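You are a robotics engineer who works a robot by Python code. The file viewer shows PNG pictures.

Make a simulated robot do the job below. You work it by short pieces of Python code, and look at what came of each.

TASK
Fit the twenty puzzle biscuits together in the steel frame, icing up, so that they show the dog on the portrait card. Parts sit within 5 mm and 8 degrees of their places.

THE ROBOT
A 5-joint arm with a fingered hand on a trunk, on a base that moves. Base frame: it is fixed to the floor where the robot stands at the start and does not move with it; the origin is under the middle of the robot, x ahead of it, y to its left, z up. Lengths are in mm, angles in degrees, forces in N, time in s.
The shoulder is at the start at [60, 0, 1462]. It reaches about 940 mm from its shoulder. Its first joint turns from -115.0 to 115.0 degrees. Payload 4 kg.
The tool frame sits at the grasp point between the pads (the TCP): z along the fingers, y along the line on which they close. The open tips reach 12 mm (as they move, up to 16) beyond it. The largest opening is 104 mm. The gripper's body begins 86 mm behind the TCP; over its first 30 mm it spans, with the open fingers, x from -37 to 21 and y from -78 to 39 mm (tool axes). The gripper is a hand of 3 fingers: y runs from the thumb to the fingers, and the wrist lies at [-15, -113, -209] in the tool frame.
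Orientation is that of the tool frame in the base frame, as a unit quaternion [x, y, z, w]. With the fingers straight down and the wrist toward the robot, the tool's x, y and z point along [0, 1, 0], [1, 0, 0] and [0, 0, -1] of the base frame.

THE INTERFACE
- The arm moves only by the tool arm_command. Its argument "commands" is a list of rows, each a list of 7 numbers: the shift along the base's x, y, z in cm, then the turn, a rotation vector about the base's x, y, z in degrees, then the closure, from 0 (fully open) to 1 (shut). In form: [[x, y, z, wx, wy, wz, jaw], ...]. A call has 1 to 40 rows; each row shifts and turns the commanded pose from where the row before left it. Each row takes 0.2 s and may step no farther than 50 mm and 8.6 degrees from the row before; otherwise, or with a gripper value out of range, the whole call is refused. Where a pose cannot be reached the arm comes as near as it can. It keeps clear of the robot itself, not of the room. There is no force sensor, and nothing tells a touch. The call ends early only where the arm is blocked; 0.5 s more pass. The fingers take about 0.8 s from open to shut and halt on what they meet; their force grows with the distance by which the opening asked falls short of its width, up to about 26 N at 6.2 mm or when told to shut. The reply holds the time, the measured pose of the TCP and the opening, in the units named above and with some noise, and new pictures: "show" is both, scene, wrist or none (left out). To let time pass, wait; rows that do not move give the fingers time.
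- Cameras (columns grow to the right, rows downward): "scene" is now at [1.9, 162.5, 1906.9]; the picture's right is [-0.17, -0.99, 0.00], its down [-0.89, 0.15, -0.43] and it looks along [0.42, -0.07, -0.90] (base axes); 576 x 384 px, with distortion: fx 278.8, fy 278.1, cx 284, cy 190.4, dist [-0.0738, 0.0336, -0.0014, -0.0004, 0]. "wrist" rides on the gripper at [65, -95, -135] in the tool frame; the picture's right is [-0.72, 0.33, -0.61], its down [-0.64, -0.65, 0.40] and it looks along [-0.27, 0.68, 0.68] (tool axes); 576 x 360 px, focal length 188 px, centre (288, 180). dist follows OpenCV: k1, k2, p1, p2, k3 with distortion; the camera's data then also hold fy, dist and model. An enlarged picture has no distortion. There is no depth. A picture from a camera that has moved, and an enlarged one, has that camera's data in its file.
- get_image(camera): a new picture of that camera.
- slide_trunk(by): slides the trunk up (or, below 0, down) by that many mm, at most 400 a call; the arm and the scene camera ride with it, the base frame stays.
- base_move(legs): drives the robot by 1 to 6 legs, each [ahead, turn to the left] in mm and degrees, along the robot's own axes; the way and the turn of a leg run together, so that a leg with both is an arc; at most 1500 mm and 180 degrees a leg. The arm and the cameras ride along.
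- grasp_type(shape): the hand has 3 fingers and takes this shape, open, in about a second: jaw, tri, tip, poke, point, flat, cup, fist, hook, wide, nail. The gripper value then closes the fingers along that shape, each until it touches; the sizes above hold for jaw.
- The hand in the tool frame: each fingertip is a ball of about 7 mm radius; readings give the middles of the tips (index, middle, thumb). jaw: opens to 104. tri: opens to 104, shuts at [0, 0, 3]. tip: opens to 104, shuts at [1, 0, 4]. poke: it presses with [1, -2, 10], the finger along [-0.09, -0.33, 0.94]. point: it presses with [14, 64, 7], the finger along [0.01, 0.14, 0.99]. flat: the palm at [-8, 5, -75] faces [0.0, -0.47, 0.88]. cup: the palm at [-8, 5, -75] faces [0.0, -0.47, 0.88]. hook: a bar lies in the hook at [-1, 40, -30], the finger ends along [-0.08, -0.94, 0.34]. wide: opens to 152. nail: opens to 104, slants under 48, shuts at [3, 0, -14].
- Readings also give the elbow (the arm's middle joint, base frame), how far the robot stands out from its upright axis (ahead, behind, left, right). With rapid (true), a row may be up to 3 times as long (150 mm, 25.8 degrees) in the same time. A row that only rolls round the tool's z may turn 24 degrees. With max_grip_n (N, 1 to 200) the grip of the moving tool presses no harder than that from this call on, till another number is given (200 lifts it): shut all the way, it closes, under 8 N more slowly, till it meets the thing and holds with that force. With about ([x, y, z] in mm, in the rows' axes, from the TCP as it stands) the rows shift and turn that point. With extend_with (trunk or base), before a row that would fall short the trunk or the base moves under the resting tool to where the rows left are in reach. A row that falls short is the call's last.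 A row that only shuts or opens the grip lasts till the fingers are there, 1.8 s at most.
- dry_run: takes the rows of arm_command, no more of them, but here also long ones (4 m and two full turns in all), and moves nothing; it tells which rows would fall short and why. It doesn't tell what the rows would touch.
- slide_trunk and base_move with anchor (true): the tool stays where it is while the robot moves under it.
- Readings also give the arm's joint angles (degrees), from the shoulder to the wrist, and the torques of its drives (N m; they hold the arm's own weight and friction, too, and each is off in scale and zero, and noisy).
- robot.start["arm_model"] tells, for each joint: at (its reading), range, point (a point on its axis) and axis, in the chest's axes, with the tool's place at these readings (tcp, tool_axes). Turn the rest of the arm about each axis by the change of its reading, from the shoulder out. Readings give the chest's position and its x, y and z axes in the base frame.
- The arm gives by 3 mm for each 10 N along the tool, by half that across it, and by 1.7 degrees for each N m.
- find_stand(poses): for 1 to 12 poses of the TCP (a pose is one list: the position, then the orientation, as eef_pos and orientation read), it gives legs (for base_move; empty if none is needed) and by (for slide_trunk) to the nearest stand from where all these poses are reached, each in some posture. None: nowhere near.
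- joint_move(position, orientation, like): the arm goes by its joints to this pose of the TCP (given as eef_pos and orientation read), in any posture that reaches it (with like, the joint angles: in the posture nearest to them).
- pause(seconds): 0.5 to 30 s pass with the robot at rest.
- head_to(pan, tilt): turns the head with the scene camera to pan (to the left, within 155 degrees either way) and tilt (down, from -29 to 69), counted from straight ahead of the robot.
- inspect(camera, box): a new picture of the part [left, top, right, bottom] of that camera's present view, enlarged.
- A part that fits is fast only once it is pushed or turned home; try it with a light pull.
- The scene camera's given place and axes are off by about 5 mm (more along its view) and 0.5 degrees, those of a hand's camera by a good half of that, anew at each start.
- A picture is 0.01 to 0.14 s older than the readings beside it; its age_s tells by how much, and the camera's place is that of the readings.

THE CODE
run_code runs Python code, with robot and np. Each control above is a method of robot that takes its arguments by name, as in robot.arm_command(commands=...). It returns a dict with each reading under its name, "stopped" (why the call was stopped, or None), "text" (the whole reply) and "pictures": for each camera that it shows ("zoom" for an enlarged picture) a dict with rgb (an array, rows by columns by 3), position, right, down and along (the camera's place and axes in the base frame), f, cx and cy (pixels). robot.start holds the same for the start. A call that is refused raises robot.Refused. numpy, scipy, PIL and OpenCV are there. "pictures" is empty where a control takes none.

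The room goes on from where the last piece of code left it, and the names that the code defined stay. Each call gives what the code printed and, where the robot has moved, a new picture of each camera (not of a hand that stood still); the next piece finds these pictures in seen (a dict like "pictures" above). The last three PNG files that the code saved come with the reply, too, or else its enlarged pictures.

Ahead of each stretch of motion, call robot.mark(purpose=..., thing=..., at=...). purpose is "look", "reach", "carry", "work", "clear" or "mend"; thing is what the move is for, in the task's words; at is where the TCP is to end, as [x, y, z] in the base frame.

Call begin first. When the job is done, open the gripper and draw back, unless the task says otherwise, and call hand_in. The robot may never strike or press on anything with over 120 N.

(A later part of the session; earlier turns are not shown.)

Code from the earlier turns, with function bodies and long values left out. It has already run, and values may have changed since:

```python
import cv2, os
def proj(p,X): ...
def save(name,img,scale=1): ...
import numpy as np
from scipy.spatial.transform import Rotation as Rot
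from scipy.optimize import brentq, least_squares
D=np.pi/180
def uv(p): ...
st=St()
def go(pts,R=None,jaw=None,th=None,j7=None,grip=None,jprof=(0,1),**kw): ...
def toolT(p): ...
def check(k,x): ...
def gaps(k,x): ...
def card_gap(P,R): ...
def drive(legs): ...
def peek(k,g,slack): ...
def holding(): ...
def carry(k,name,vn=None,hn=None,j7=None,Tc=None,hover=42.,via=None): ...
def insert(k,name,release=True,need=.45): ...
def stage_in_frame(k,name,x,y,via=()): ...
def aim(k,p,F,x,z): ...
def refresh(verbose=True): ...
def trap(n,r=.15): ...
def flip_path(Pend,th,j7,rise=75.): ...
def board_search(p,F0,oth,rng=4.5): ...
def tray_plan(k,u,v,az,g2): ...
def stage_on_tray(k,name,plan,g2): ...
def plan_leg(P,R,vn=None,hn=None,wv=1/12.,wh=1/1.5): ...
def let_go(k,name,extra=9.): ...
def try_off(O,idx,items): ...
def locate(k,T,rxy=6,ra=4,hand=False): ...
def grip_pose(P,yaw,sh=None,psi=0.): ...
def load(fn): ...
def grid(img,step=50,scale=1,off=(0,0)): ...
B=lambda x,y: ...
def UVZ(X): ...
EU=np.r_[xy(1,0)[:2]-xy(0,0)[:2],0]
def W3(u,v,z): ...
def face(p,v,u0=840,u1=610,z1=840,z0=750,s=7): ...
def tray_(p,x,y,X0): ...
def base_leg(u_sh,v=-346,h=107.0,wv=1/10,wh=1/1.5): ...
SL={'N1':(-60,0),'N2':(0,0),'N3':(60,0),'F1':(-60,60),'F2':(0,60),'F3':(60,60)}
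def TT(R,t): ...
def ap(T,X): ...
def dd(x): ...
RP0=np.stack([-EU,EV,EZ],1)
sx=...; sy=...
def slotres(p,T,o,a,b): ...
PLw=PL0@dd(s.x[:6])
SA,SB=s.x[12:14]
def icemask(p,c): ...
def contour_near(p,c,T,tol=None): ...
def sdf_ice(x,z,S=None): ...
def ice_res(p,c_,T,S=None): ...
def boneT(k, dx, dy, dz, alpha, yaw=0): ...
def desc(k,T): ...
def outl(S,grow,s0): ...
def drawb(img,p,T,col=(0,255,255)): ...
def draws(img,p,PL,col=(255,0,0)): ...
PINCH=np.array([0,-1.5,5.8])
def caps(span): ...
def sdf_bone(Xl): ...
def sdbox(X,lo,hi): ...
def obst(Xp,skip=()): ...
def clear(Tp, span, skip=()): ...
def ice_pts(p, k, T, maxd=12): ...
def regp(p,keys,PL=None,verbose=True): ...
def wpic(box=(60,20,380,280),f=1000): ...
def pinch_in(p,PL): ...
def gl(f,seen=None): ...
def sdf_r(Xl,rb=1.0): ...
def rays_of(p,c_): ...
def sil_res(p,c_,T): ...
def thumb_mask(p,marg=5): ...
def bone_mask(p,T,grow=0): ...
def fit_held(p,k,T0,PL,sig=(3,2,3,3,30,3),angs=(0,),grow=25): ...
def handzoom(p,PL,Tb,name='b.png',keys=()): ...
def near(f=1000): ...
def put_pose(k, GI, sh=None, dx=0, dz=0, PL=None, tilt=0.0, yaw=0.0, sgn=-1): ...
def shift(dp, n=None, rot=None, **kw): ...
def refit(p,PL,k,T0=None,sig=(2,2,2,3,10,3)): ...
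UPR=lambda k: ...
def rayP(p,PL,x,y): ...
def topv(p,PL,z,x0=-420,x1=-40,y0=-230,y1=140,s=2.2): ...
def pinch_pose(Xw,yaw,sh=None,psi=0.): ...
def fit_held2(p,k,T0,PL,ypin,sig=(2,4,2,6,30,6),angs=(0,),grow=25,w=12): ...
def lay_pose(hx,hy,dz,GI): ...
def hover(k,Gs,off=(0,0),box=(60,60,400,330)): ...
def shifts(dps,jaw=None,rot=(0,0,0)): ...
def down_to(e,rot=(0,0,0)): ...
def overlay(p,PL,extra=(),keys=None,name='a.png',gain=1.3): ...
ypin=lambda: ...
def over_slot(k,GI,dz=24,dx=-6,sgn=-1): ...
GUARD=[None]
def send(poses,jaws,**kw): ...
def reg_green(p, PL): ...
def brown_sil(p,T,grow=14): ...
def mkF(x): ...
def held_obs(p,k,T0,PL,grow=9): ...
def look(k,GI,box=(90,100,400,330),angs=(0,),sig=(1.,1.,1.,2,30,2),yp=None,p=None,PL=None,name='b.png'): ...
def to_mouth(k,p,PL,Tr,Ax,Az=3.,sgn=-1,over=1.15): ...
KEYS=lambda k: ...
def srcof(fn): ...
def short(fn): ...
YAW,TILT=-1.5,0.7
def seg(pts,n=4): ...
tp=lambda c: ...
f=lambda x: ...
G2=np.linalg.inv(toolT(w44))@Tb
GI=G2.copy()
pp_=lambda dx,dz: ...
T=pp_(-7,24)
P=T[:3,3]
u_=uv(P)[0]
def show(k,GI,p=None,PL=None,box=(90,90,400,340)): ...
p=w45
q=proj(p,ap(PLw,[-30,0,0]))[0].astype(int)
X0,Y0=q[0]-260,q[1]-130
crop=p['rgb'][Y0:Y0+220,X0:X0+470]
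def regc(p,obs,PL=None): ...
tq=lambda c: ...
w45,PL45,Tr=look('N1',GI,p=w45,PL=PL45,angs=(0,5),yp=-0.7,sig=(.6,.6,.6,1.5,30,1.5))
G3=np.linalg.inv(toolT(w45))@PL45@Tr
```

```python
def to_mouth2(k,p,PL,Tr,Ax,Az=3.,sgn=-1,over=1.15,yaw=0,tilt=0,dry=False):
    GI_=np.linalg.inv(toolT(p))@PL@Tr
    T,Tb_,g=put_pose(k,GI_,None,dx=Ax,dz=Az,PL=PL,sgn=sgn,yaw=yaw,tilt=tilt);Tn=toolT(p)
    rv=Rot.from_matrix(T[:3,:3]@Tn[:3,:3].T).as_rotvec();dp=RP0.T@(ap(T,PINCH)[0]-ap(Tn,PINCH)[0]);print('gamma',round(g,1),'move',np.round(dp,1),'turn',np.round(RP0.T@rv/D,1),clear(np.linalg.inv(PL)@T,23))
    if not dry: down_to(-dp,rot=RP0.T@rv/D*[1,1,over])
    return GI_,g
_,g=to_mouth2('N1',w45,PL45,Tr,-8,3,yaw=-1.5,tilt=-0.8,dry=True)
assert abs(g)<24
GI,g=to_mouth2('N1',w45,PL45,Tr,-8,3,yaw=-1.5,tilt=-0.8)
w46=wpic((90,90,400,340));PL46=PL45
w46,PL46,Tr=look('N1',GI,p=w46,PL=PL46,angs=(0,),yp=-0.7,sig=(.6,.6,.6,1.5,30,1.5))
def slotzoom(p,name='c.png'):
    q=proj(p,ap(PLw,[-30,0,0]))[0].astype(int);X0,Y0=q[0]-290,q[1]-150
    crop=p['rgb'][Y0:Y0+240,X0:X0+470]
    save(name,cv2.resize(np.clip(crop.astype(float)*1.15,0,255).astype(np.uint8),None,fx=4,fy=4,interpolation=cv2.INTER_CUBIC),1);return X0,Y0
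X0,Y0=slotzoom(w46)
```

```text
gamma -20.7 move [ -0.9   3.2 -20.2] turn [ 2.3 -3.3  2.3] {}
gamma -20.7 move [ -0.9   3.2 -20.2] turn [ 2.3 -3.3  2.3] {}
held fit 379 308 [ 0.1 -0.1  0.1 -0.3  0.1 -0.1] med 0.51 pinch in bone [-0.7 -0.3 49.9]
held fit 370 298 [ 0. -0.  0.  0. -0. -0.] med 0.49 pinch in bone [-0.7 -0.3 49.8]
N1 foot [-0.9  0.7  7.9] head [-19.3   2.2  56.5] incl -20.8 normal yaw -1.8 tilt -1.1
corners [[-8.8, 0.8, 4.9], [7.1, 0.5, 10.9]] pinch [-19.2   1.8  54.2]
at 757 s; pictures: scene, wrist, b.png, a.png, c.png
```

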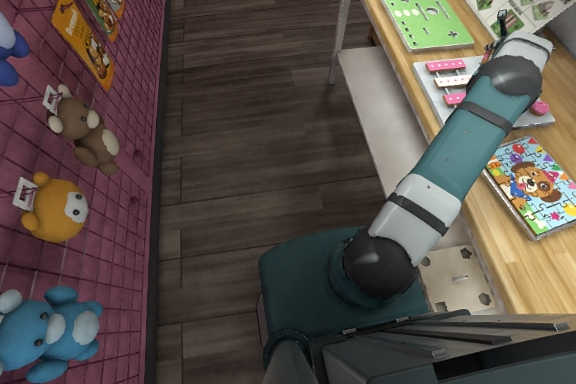

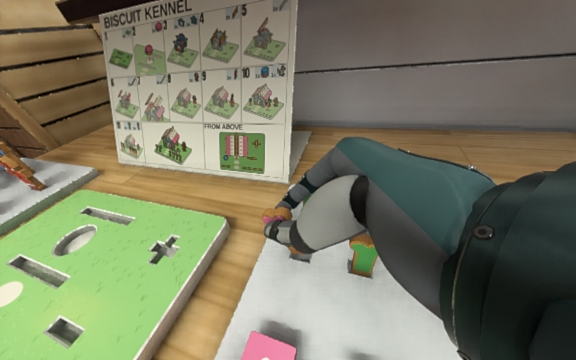

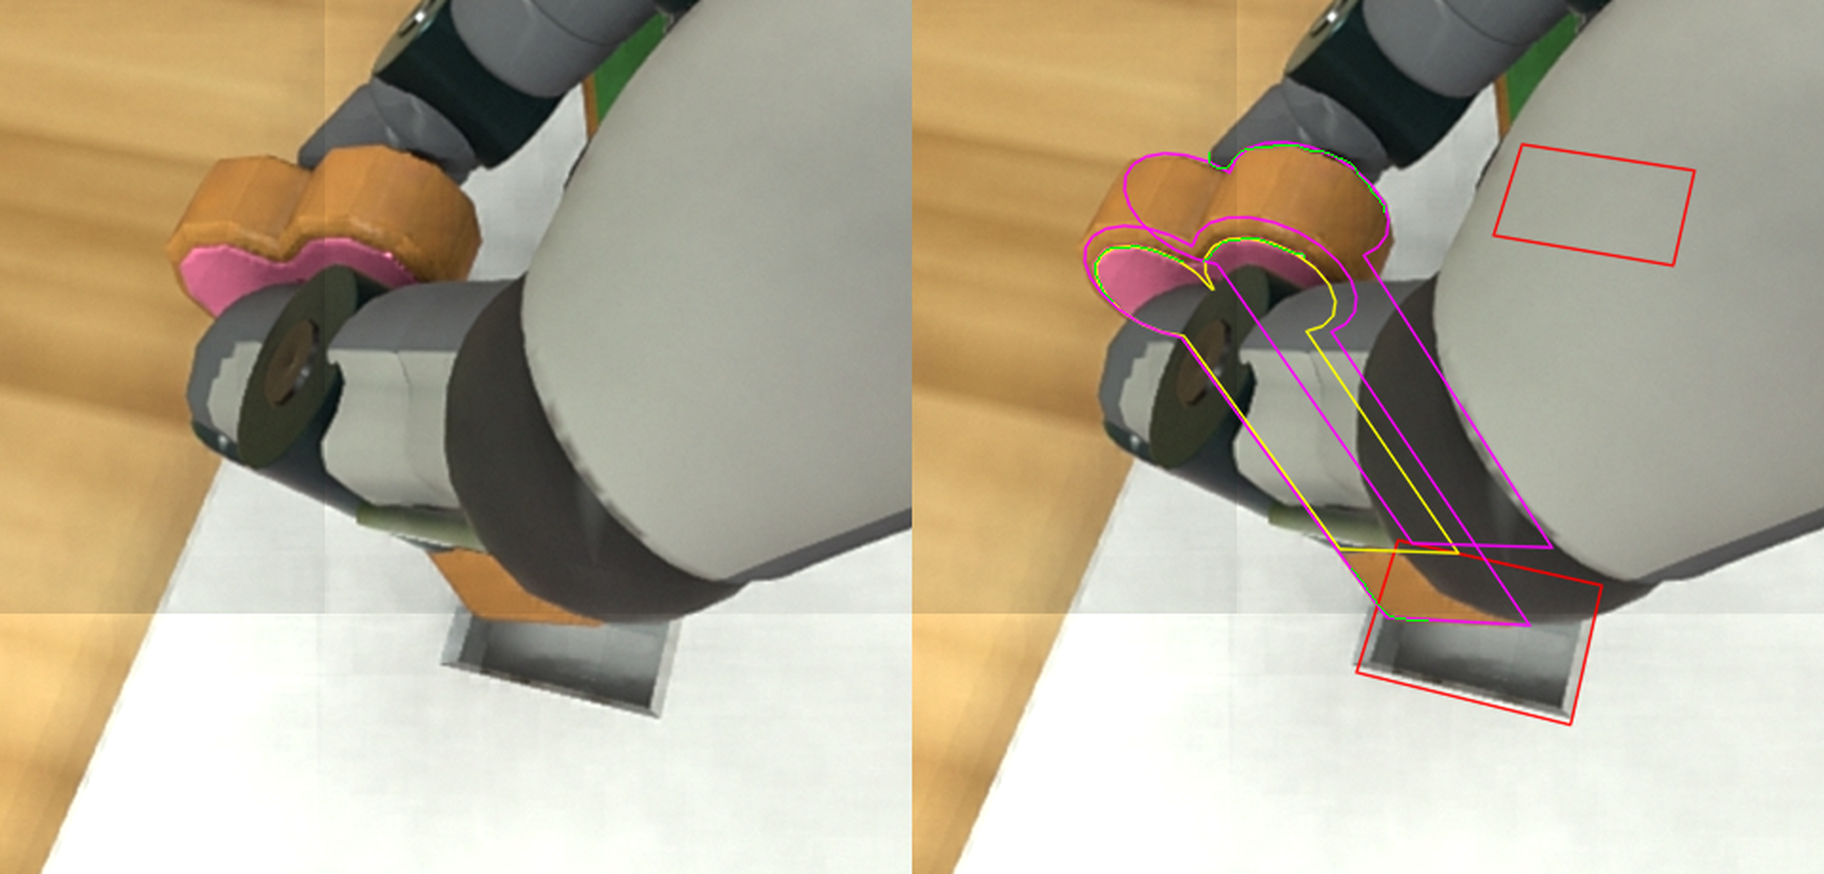

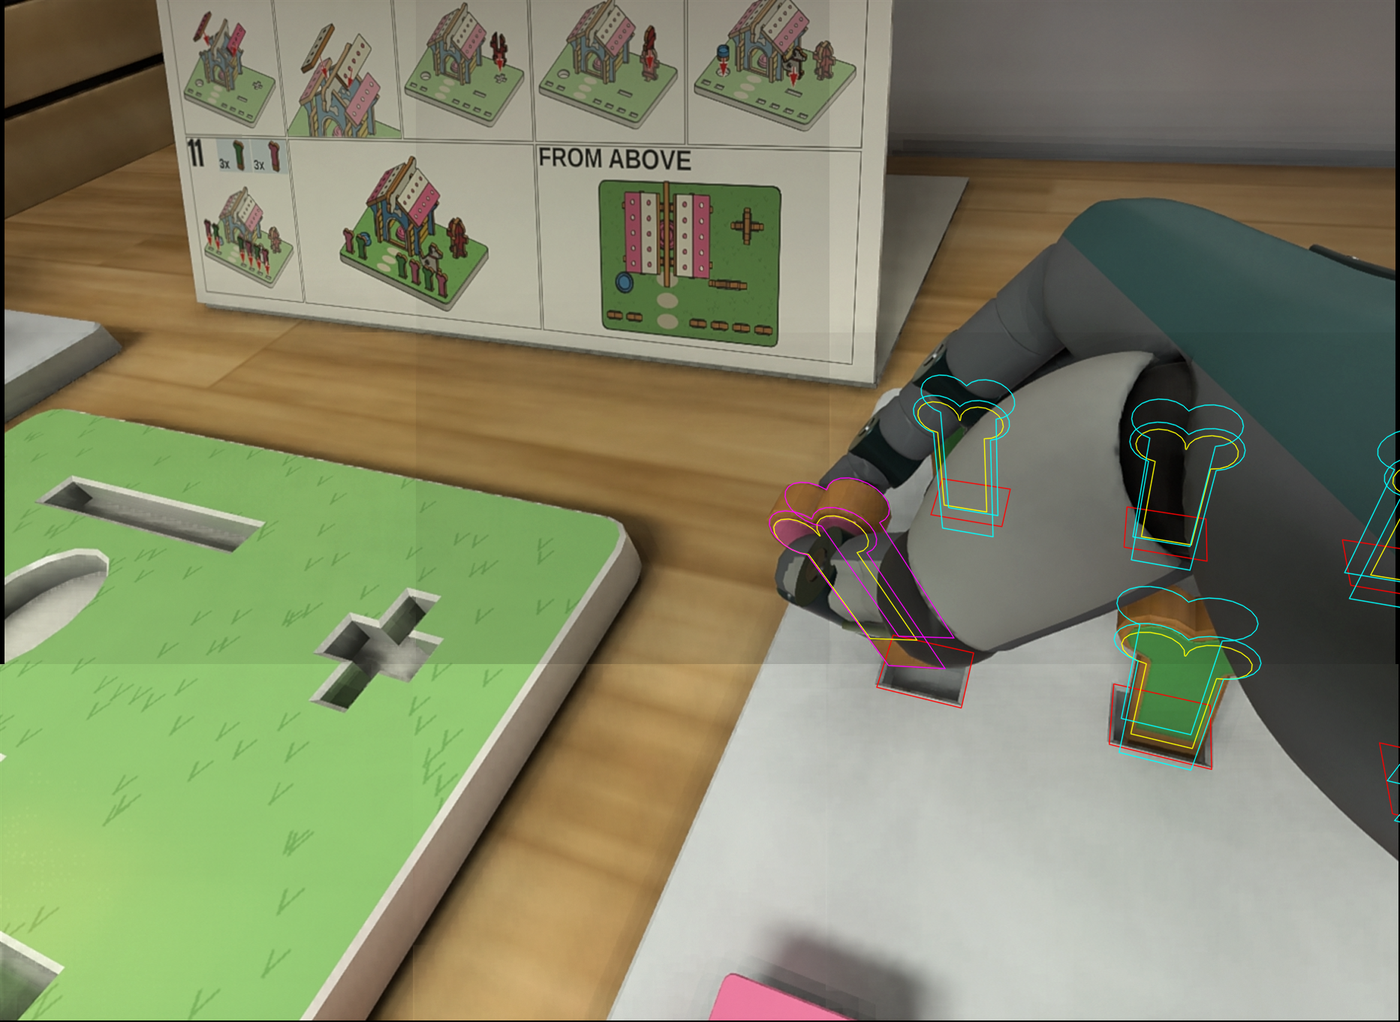

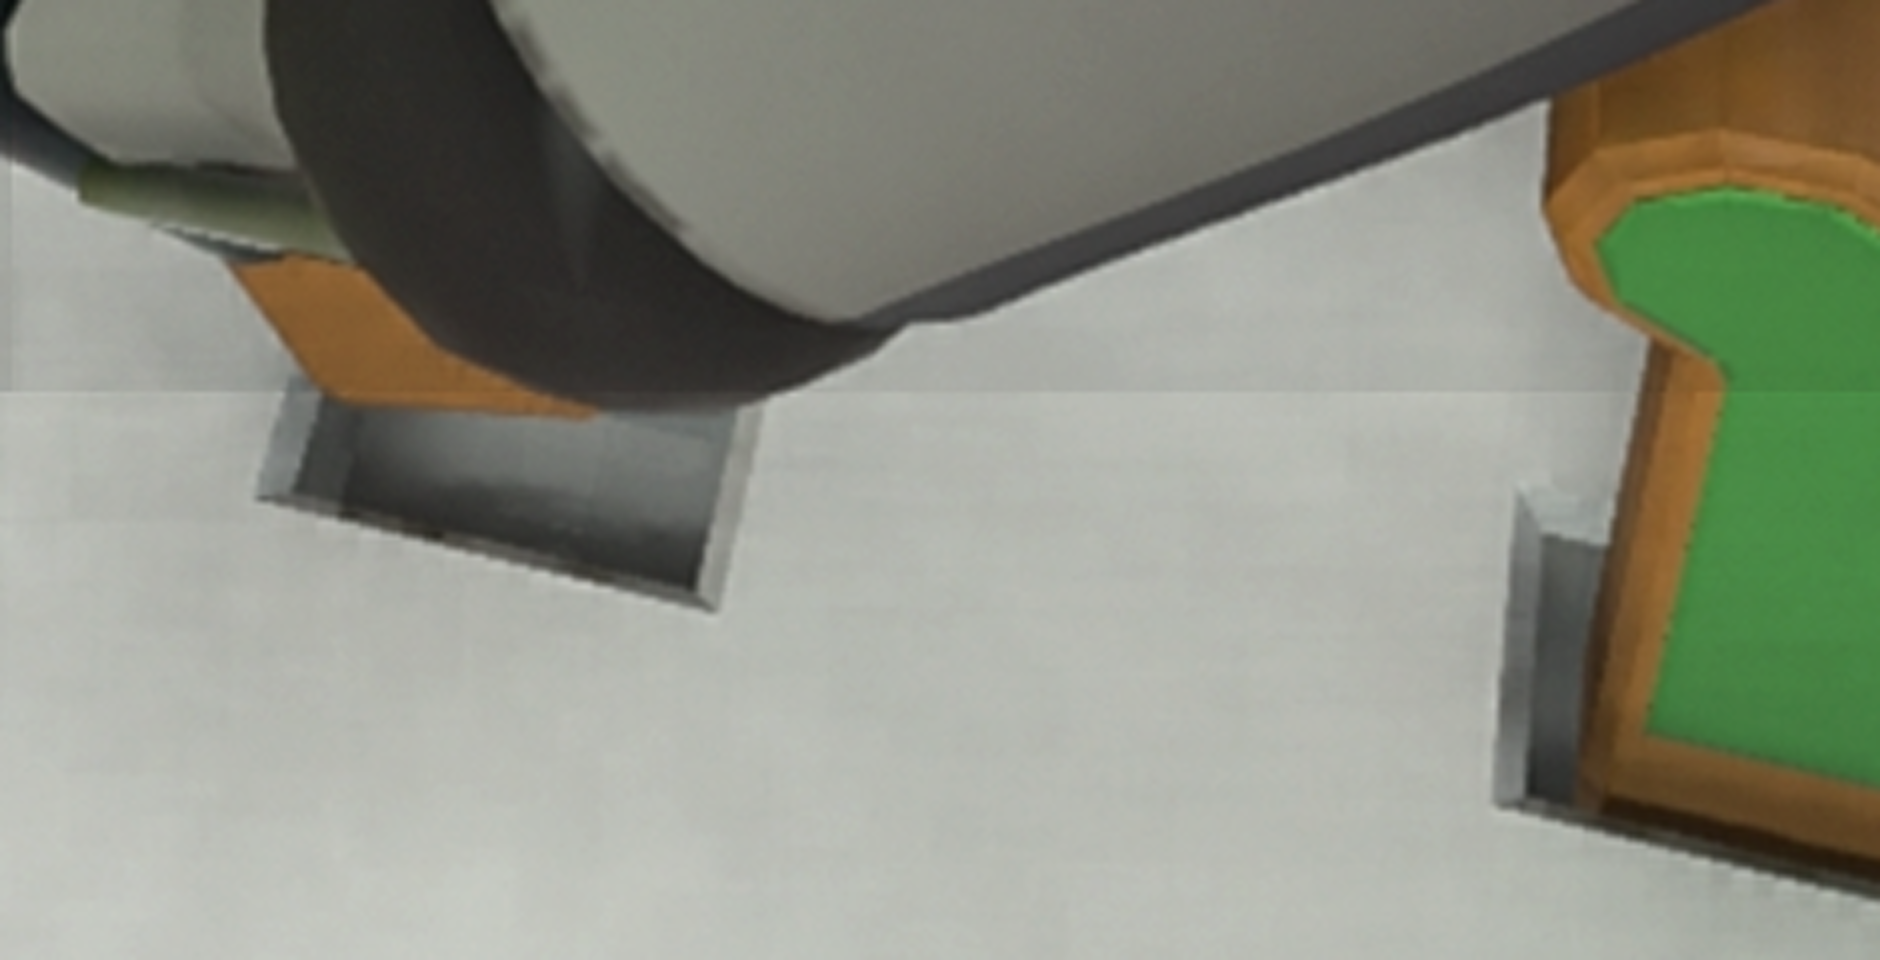

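```python
PL46=regc(w46,[('N1',-1,-1,tq((254,497))),('N1',1,-1,tq((719,612))),('N2',-1,-1,tq((1491,804))),('N2',-1,1,tq((1518,485)))],PL=PL45)
w46,PL46,Tr=look('N1',GI,p=w46,PL=PL46,angs=(0,),yp=-0.7,sig=(.6,.6,.6,1.5,30,1.5))
```

```text
plate [-0.39  0.65 -0.15 -0.01  0.11 -0.08] [ 1.6  0.7 -2.5 -0.4  0.7 -0.   0.2 -0.2]
held fit 379 308 [ 0.1 -0.1  0.1 -0.3  0.1 -0.1] med 0.51 pinch in bone [-0.7 -0.3 49.9]
held fit 370 298 [ 0. -0.  0.  0. -0. -0.] med 0.49 pinch in bone [-0.7 -0.3 49.8]
N1 foot [-0.5 -0.1  7.9] head [-19.    1.4  56.5] incl -20.9 normal yaw -1.7 tilt -1.1
corners [[-8.4, 0.1, 4.9], [7.5, -0.2, 11.0]] pinch [-18.9   1.1  54.2]
at 757 s; pictures: b.png, a.png
```

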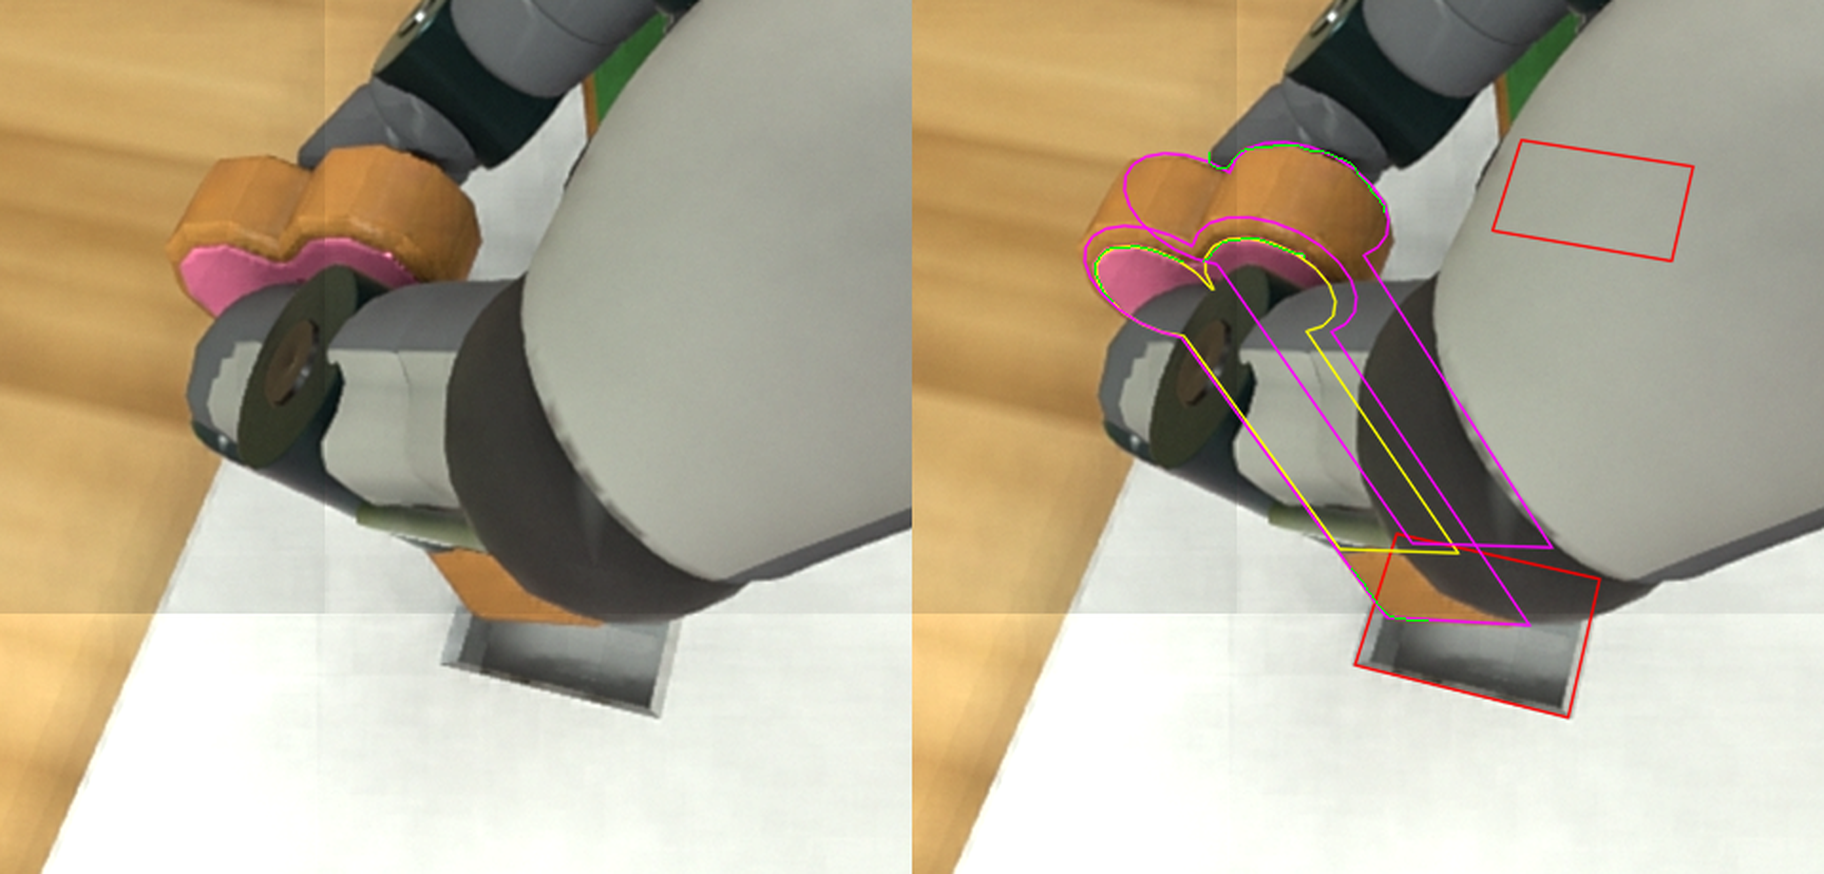

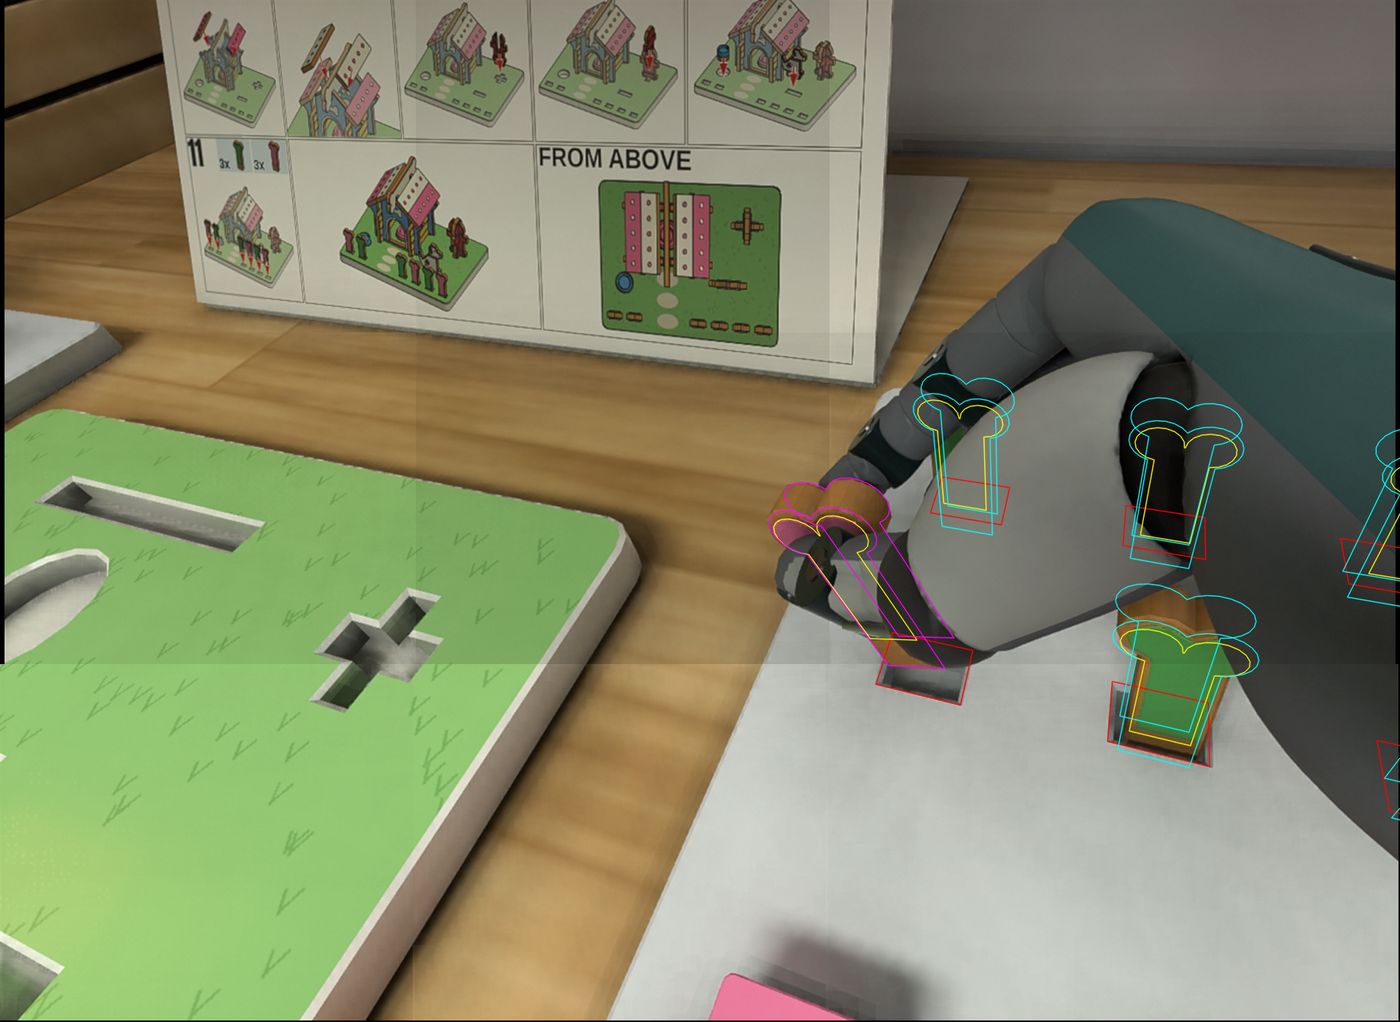

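```python
GI=np.linalg.inv(toolT(w46))@PL46@Tr
shifts([(0,0,-3),(0,0,-7),(0.2,0,-10.4),(.7,0,-13.),(1.2,0,-14.5)])
w47=wpic((90,90,400,340));PL47=PL46
w47,PL47,Tr=look('N1',GI,p=w47,PL=PL47,angs=(0,),yp=-0.7,sig=(.6,.6,.6,1.5,30,1.5));print(st.tips.tolist())
X0,Y0=slotzoom(w47)
```

```text
held fit 316 305 [-0.4  0.5 -0.1  1.7 -0.6  0.7] med 0.57 pinch in bone [-0.3 -0.7 49.9]
held fit 269 295 [-0.1  0.1 -0.1  0.1  0.   0.1] med 0.52 pinch in bone [-0.2 -0.8 50. ]
N1 foot [-0.8  0.  -6.7] head [-19.8  -0.1  41.7] incl -21.5 normal yaw -0.3 tilt 0.3
corners [[-8.7, 0.1, -9.8], [7.1, -0.0, -3.5]] pinch [-19.3  -0.9  39.8]
[[0.7, 11.1, 3.7], [-7.8, -3.2, -48.8], [0.2, -12.0, 3.0]]
at 759 s; pictures: scene, wrist, b.png, a.png, c.png
```

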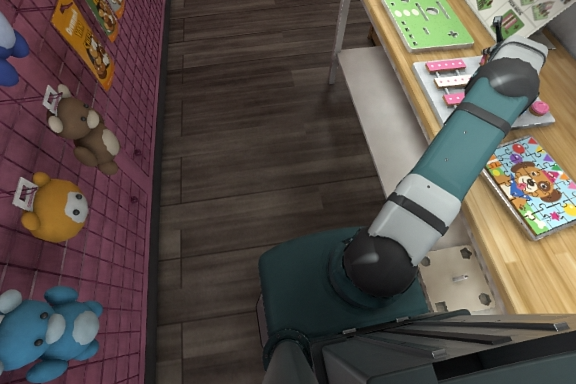

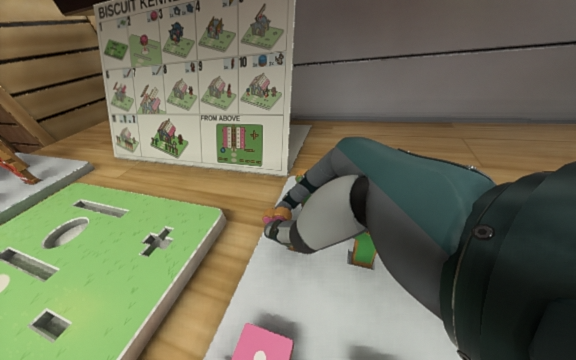

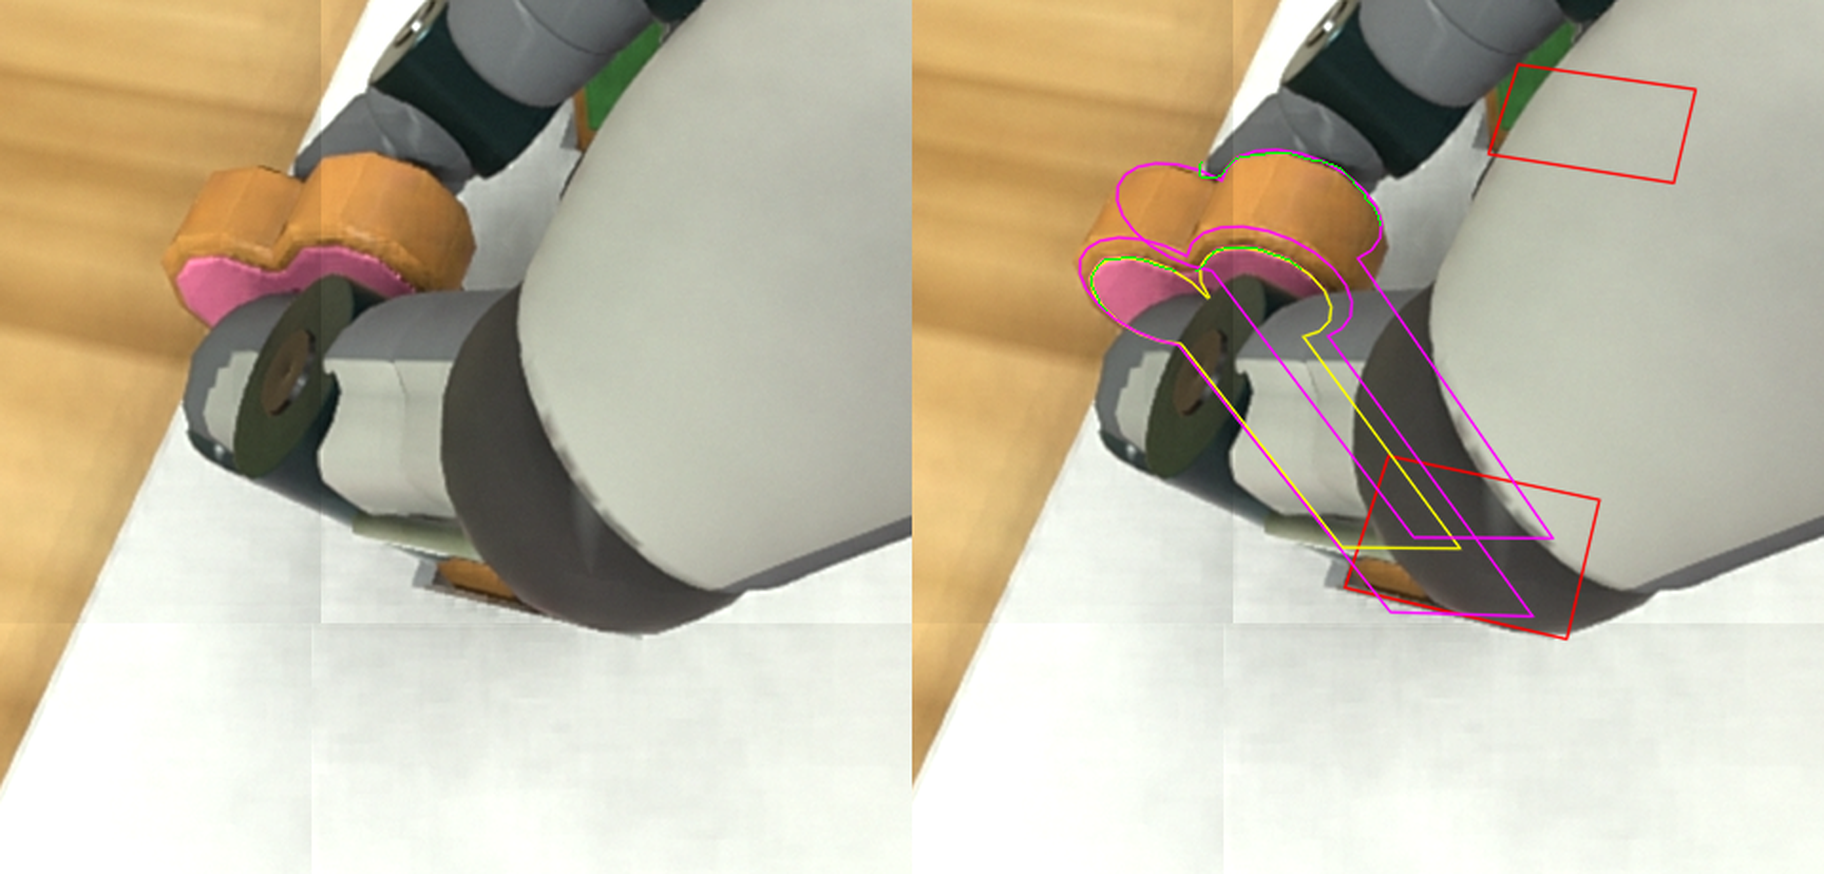

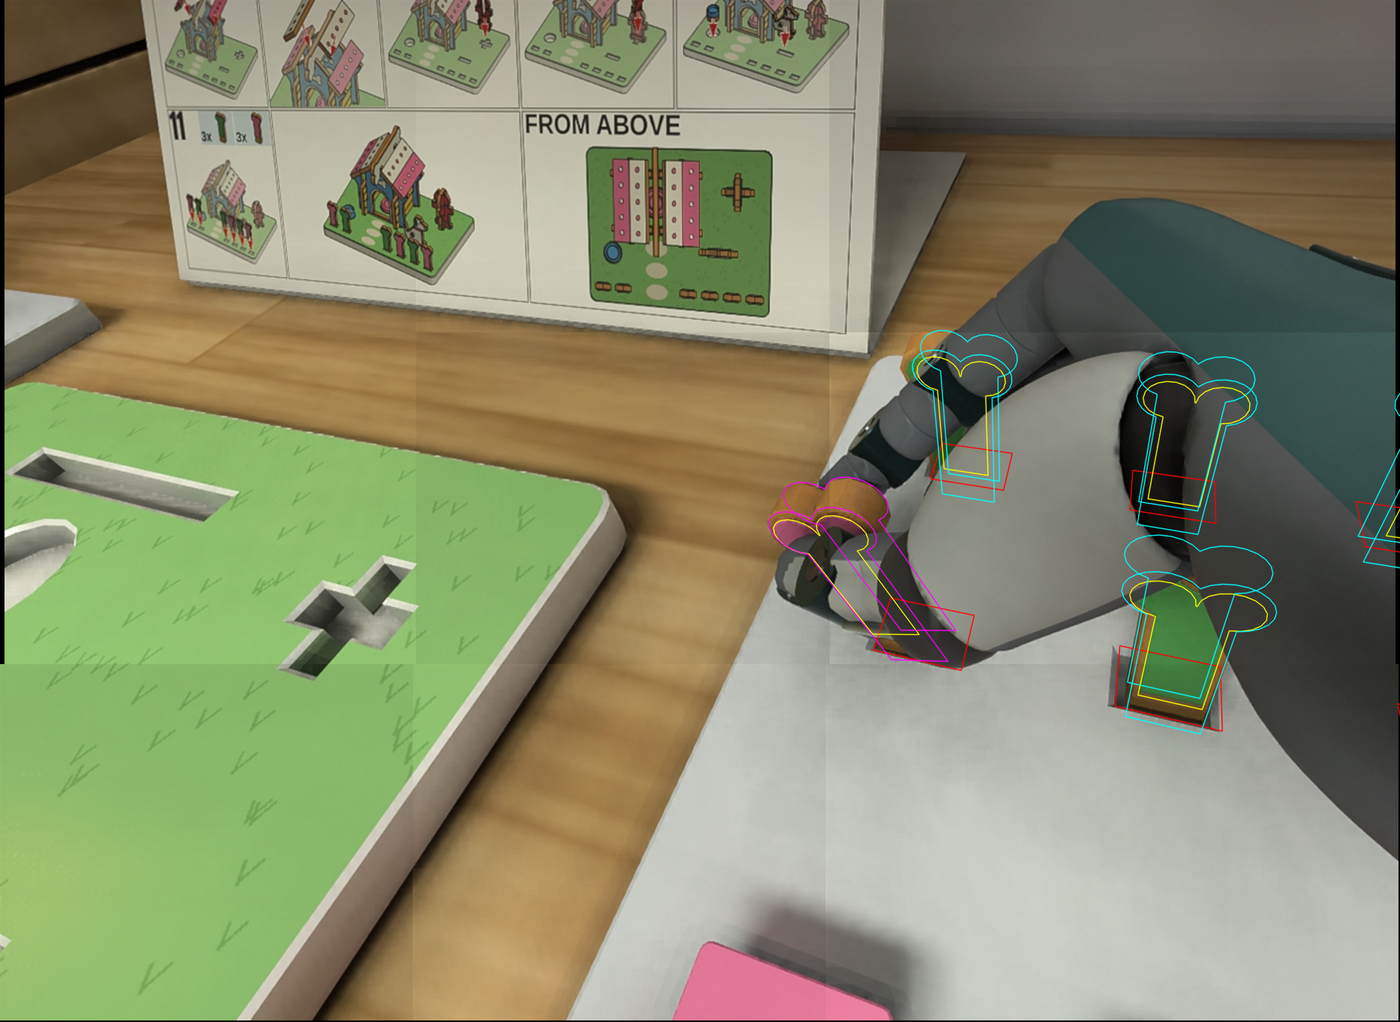

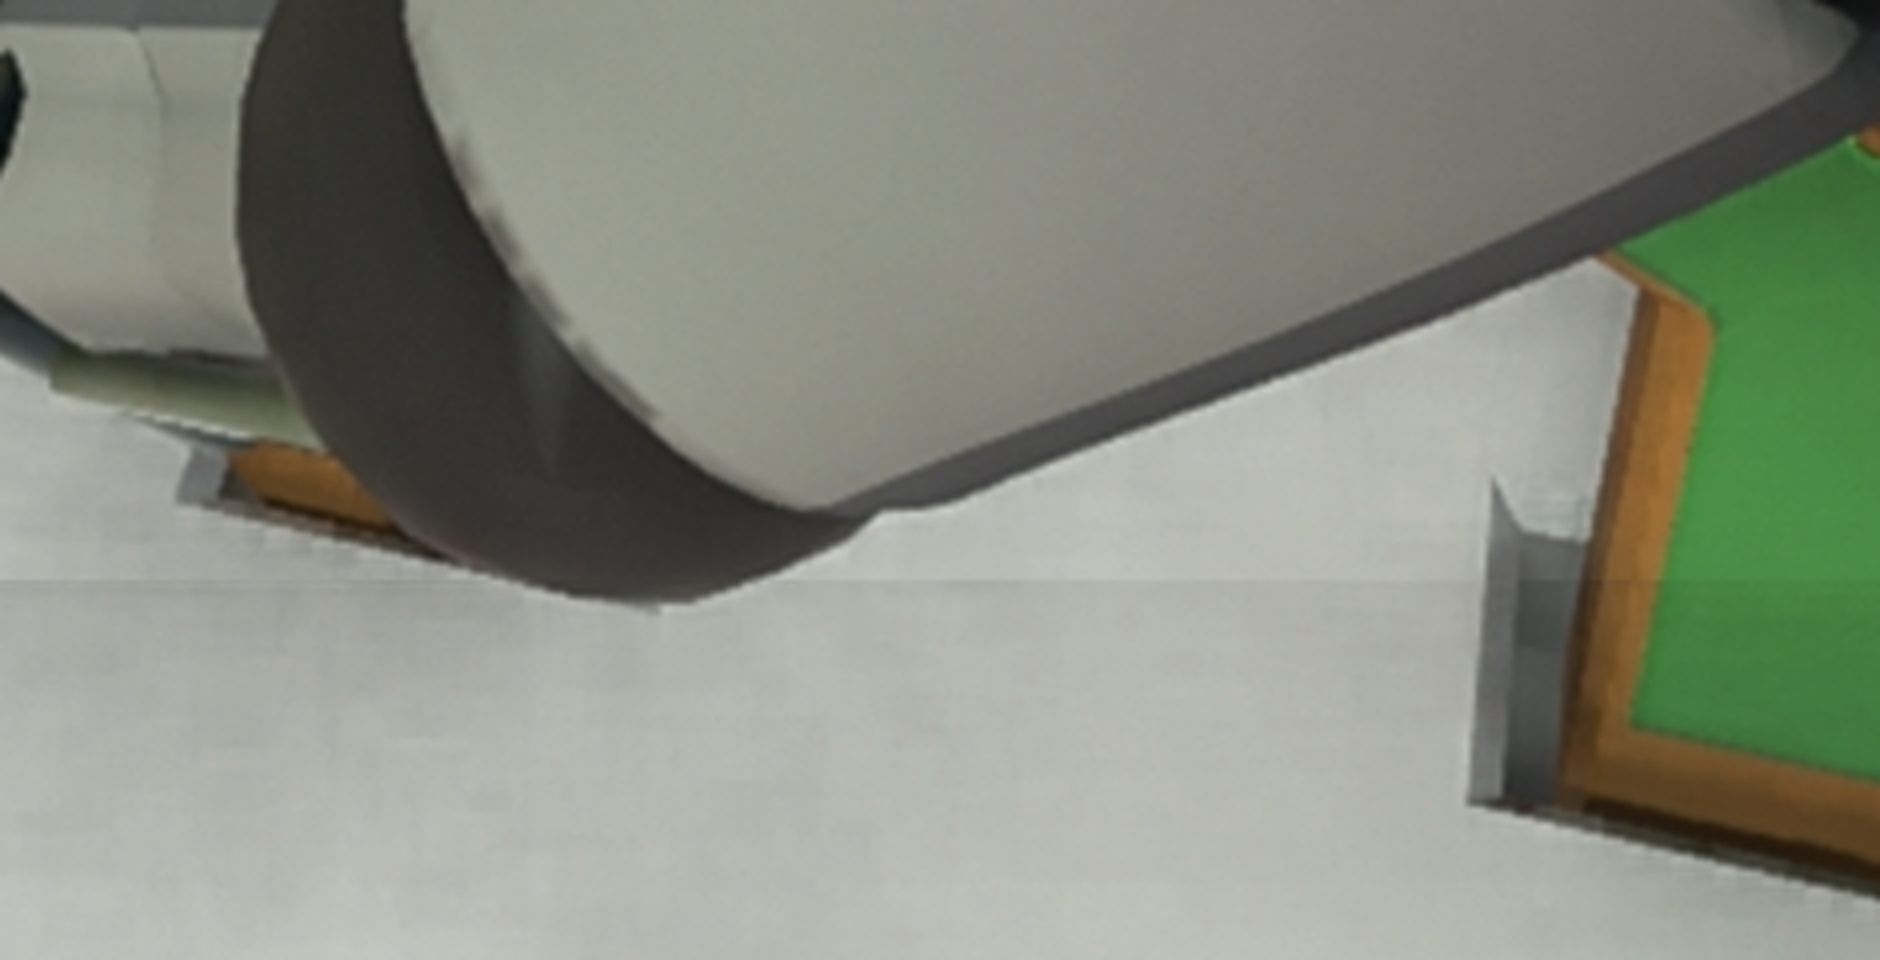

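```python
PL47=regc(w47,[('N1',-1,-1,tq((174,501))),('N1',1,-1,tq((662,613))),('N2',-1,-1,tq((1466,803))),('N2',-1,1,tq((1494,475)))],PL=PL46)
w47,PL47,Tr=look('N1',GI,p=w47,PL=PL47,angs=(0,),yp=-0.7,sig=(.6,.6,.6,1.5,30,1.5))
Tp=np.linalg.inv(PL47)@toolT(w47)
for dx in (0,9,17):
    T_=Tp.copy();T_[0,3]+=dx;print(dx,clear(T_,23),clear(T_,44))
```

```text
plate [-1.59 -0.59  0.71  0.03  0.05  0.1 ] [ 2.   0.4 -3.2 -0.6  0.9 -0.5  0.3  0.8]
held fit 288 305 [-0.3  0.4 -0.1  1.5 -0.5  0.7] med 0.52 pinch in bone [-0.3 -0.6 49.9]
held fit 269 295 [-0.1  0.1 -0.1  0.3 -0.1  0. ] med 0.52 pinch in bone [-0.3 -0.8 50. ]
N1 foot [ 0.8  0.6 -7.4] head [-18.3   0.6  41. ] incl -21.6 normal yaw -0.4 tilt 0.2
corners [[-7.1, 0.7, -10.5], [8.8, 0.6, -4.3]] pinch [-17.8  -0.1  39. ]
0 {'N2': (21.6, 'palm'), 'F1': (18.5, 'idx')} {'N2': (21.6, 'palm'), 'F1': (14.2, 'idx')}
9 {'N2': (15.0, 'mid'), 'F2': (24.9, 'mid'), 'F1': (20.0, 'idx')} {'N2': (15.0, 'mid'), 'F2': (24.9, 'mid'), 'F1': (15.4, 'idx')}
17 {'N2': (8.1, 'mid'), 'F2': (22.7, 'mid'), 'F1': (22.8, 'idx')} {'N2': (8.1, 'mid'), 'F2': (22.7, 'mid'), 'F1': (16.7, 'idx')}
at 759 s; pictures: b.png, a.png
```

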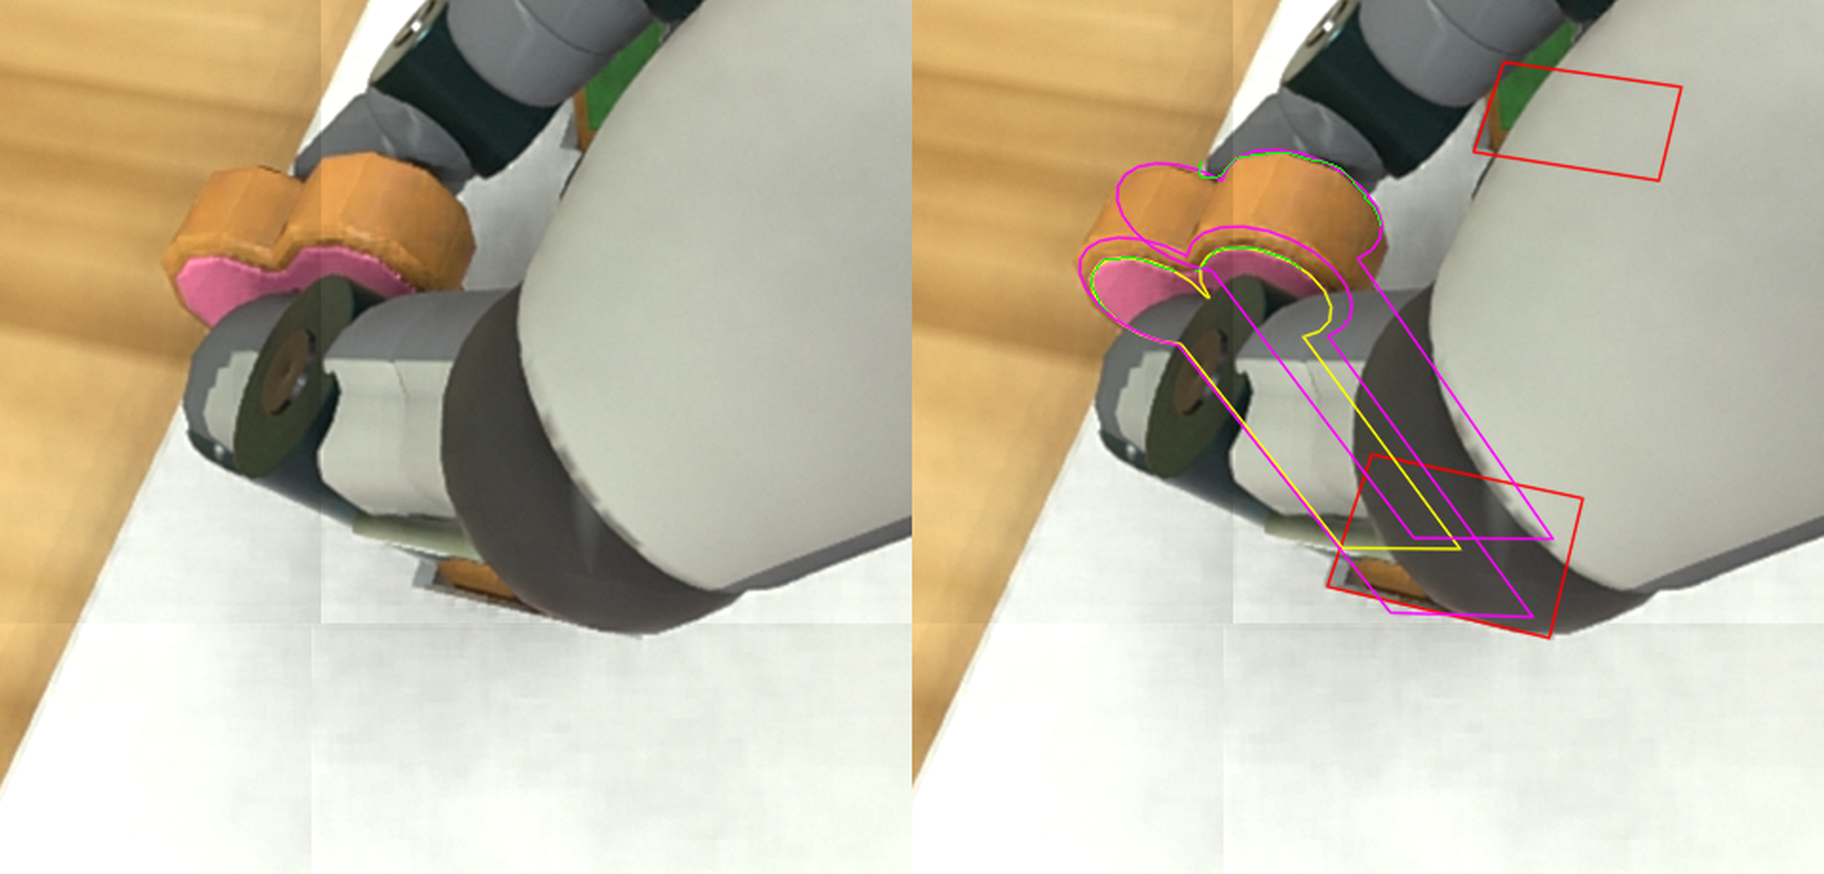

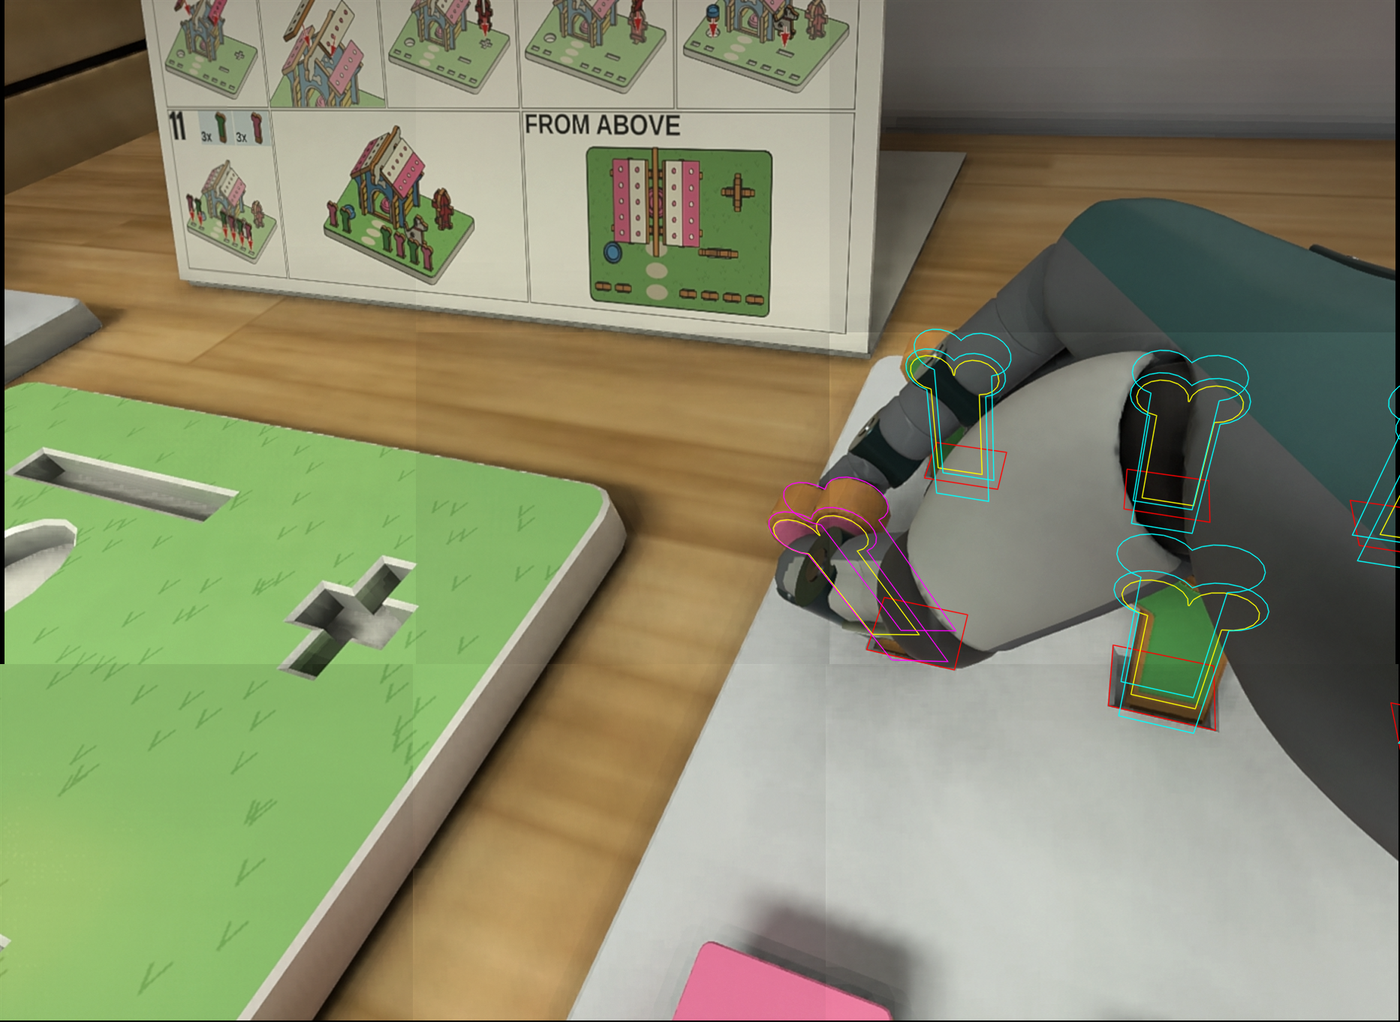

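```python
GI=np.linalg.inv(toolT(w47))@PL47@Tr
shifts([(2.5,-.1,.3),(7,-.3,.7),(11.8,-.4,.8),(15.2,-.5,.5),(16.5,-.5,.3)])
w48=wpic((90,90,400,340));PL48=PL47
w48,PL48,Tr=look('N1',GI,p=w48,PL=PL48,angs=(12,19),yp=-0.7,sig=(.6,.6,.6,1.5,30,1.5));print(st.tips.tolist())
X0,Y0=slotzoom(w48)
```

```text
held fit 267 271 [-1.2  0.  -0.   0.7 12.5  3.4] med 0.70 pinch in bone [ 0.1 -0.8 50. ]
held fit 267 271 [-0.   0.  -0.   0.1  0.1  0.1] med 0.69 pinch in bone [ 0.1 -0.8 50. ]
held fit 267 271 [-1.2 -0.  -0.1  0.5  5.5  3.5] med 0.70 pinch in bone [ 0.  -0.7 49.9]
held fit 267 271 [-0.   0.  -0.   0.1  0.1  0.1] med 0.69 pinch in bone [ 0.1 -0.8 50. ]
N1 foot [ -0.7   1.7 -12.1] head [ 0.1  1.  39.9] incl 0.9 normal yaw 3.2 tilt 0.8
corners [[-9.2, 1.2, -12.0], [7.7, 2.2, -12.3]] pinch [ 0.2  0.3 37.9]
[[0.9, 9.2, 3.9], [-7.7, -4.2, -48.5], [0.2, -12.0, 3.0]]
at 760 s; pictures: scene, wrist, b.png, a.png, c.png
```

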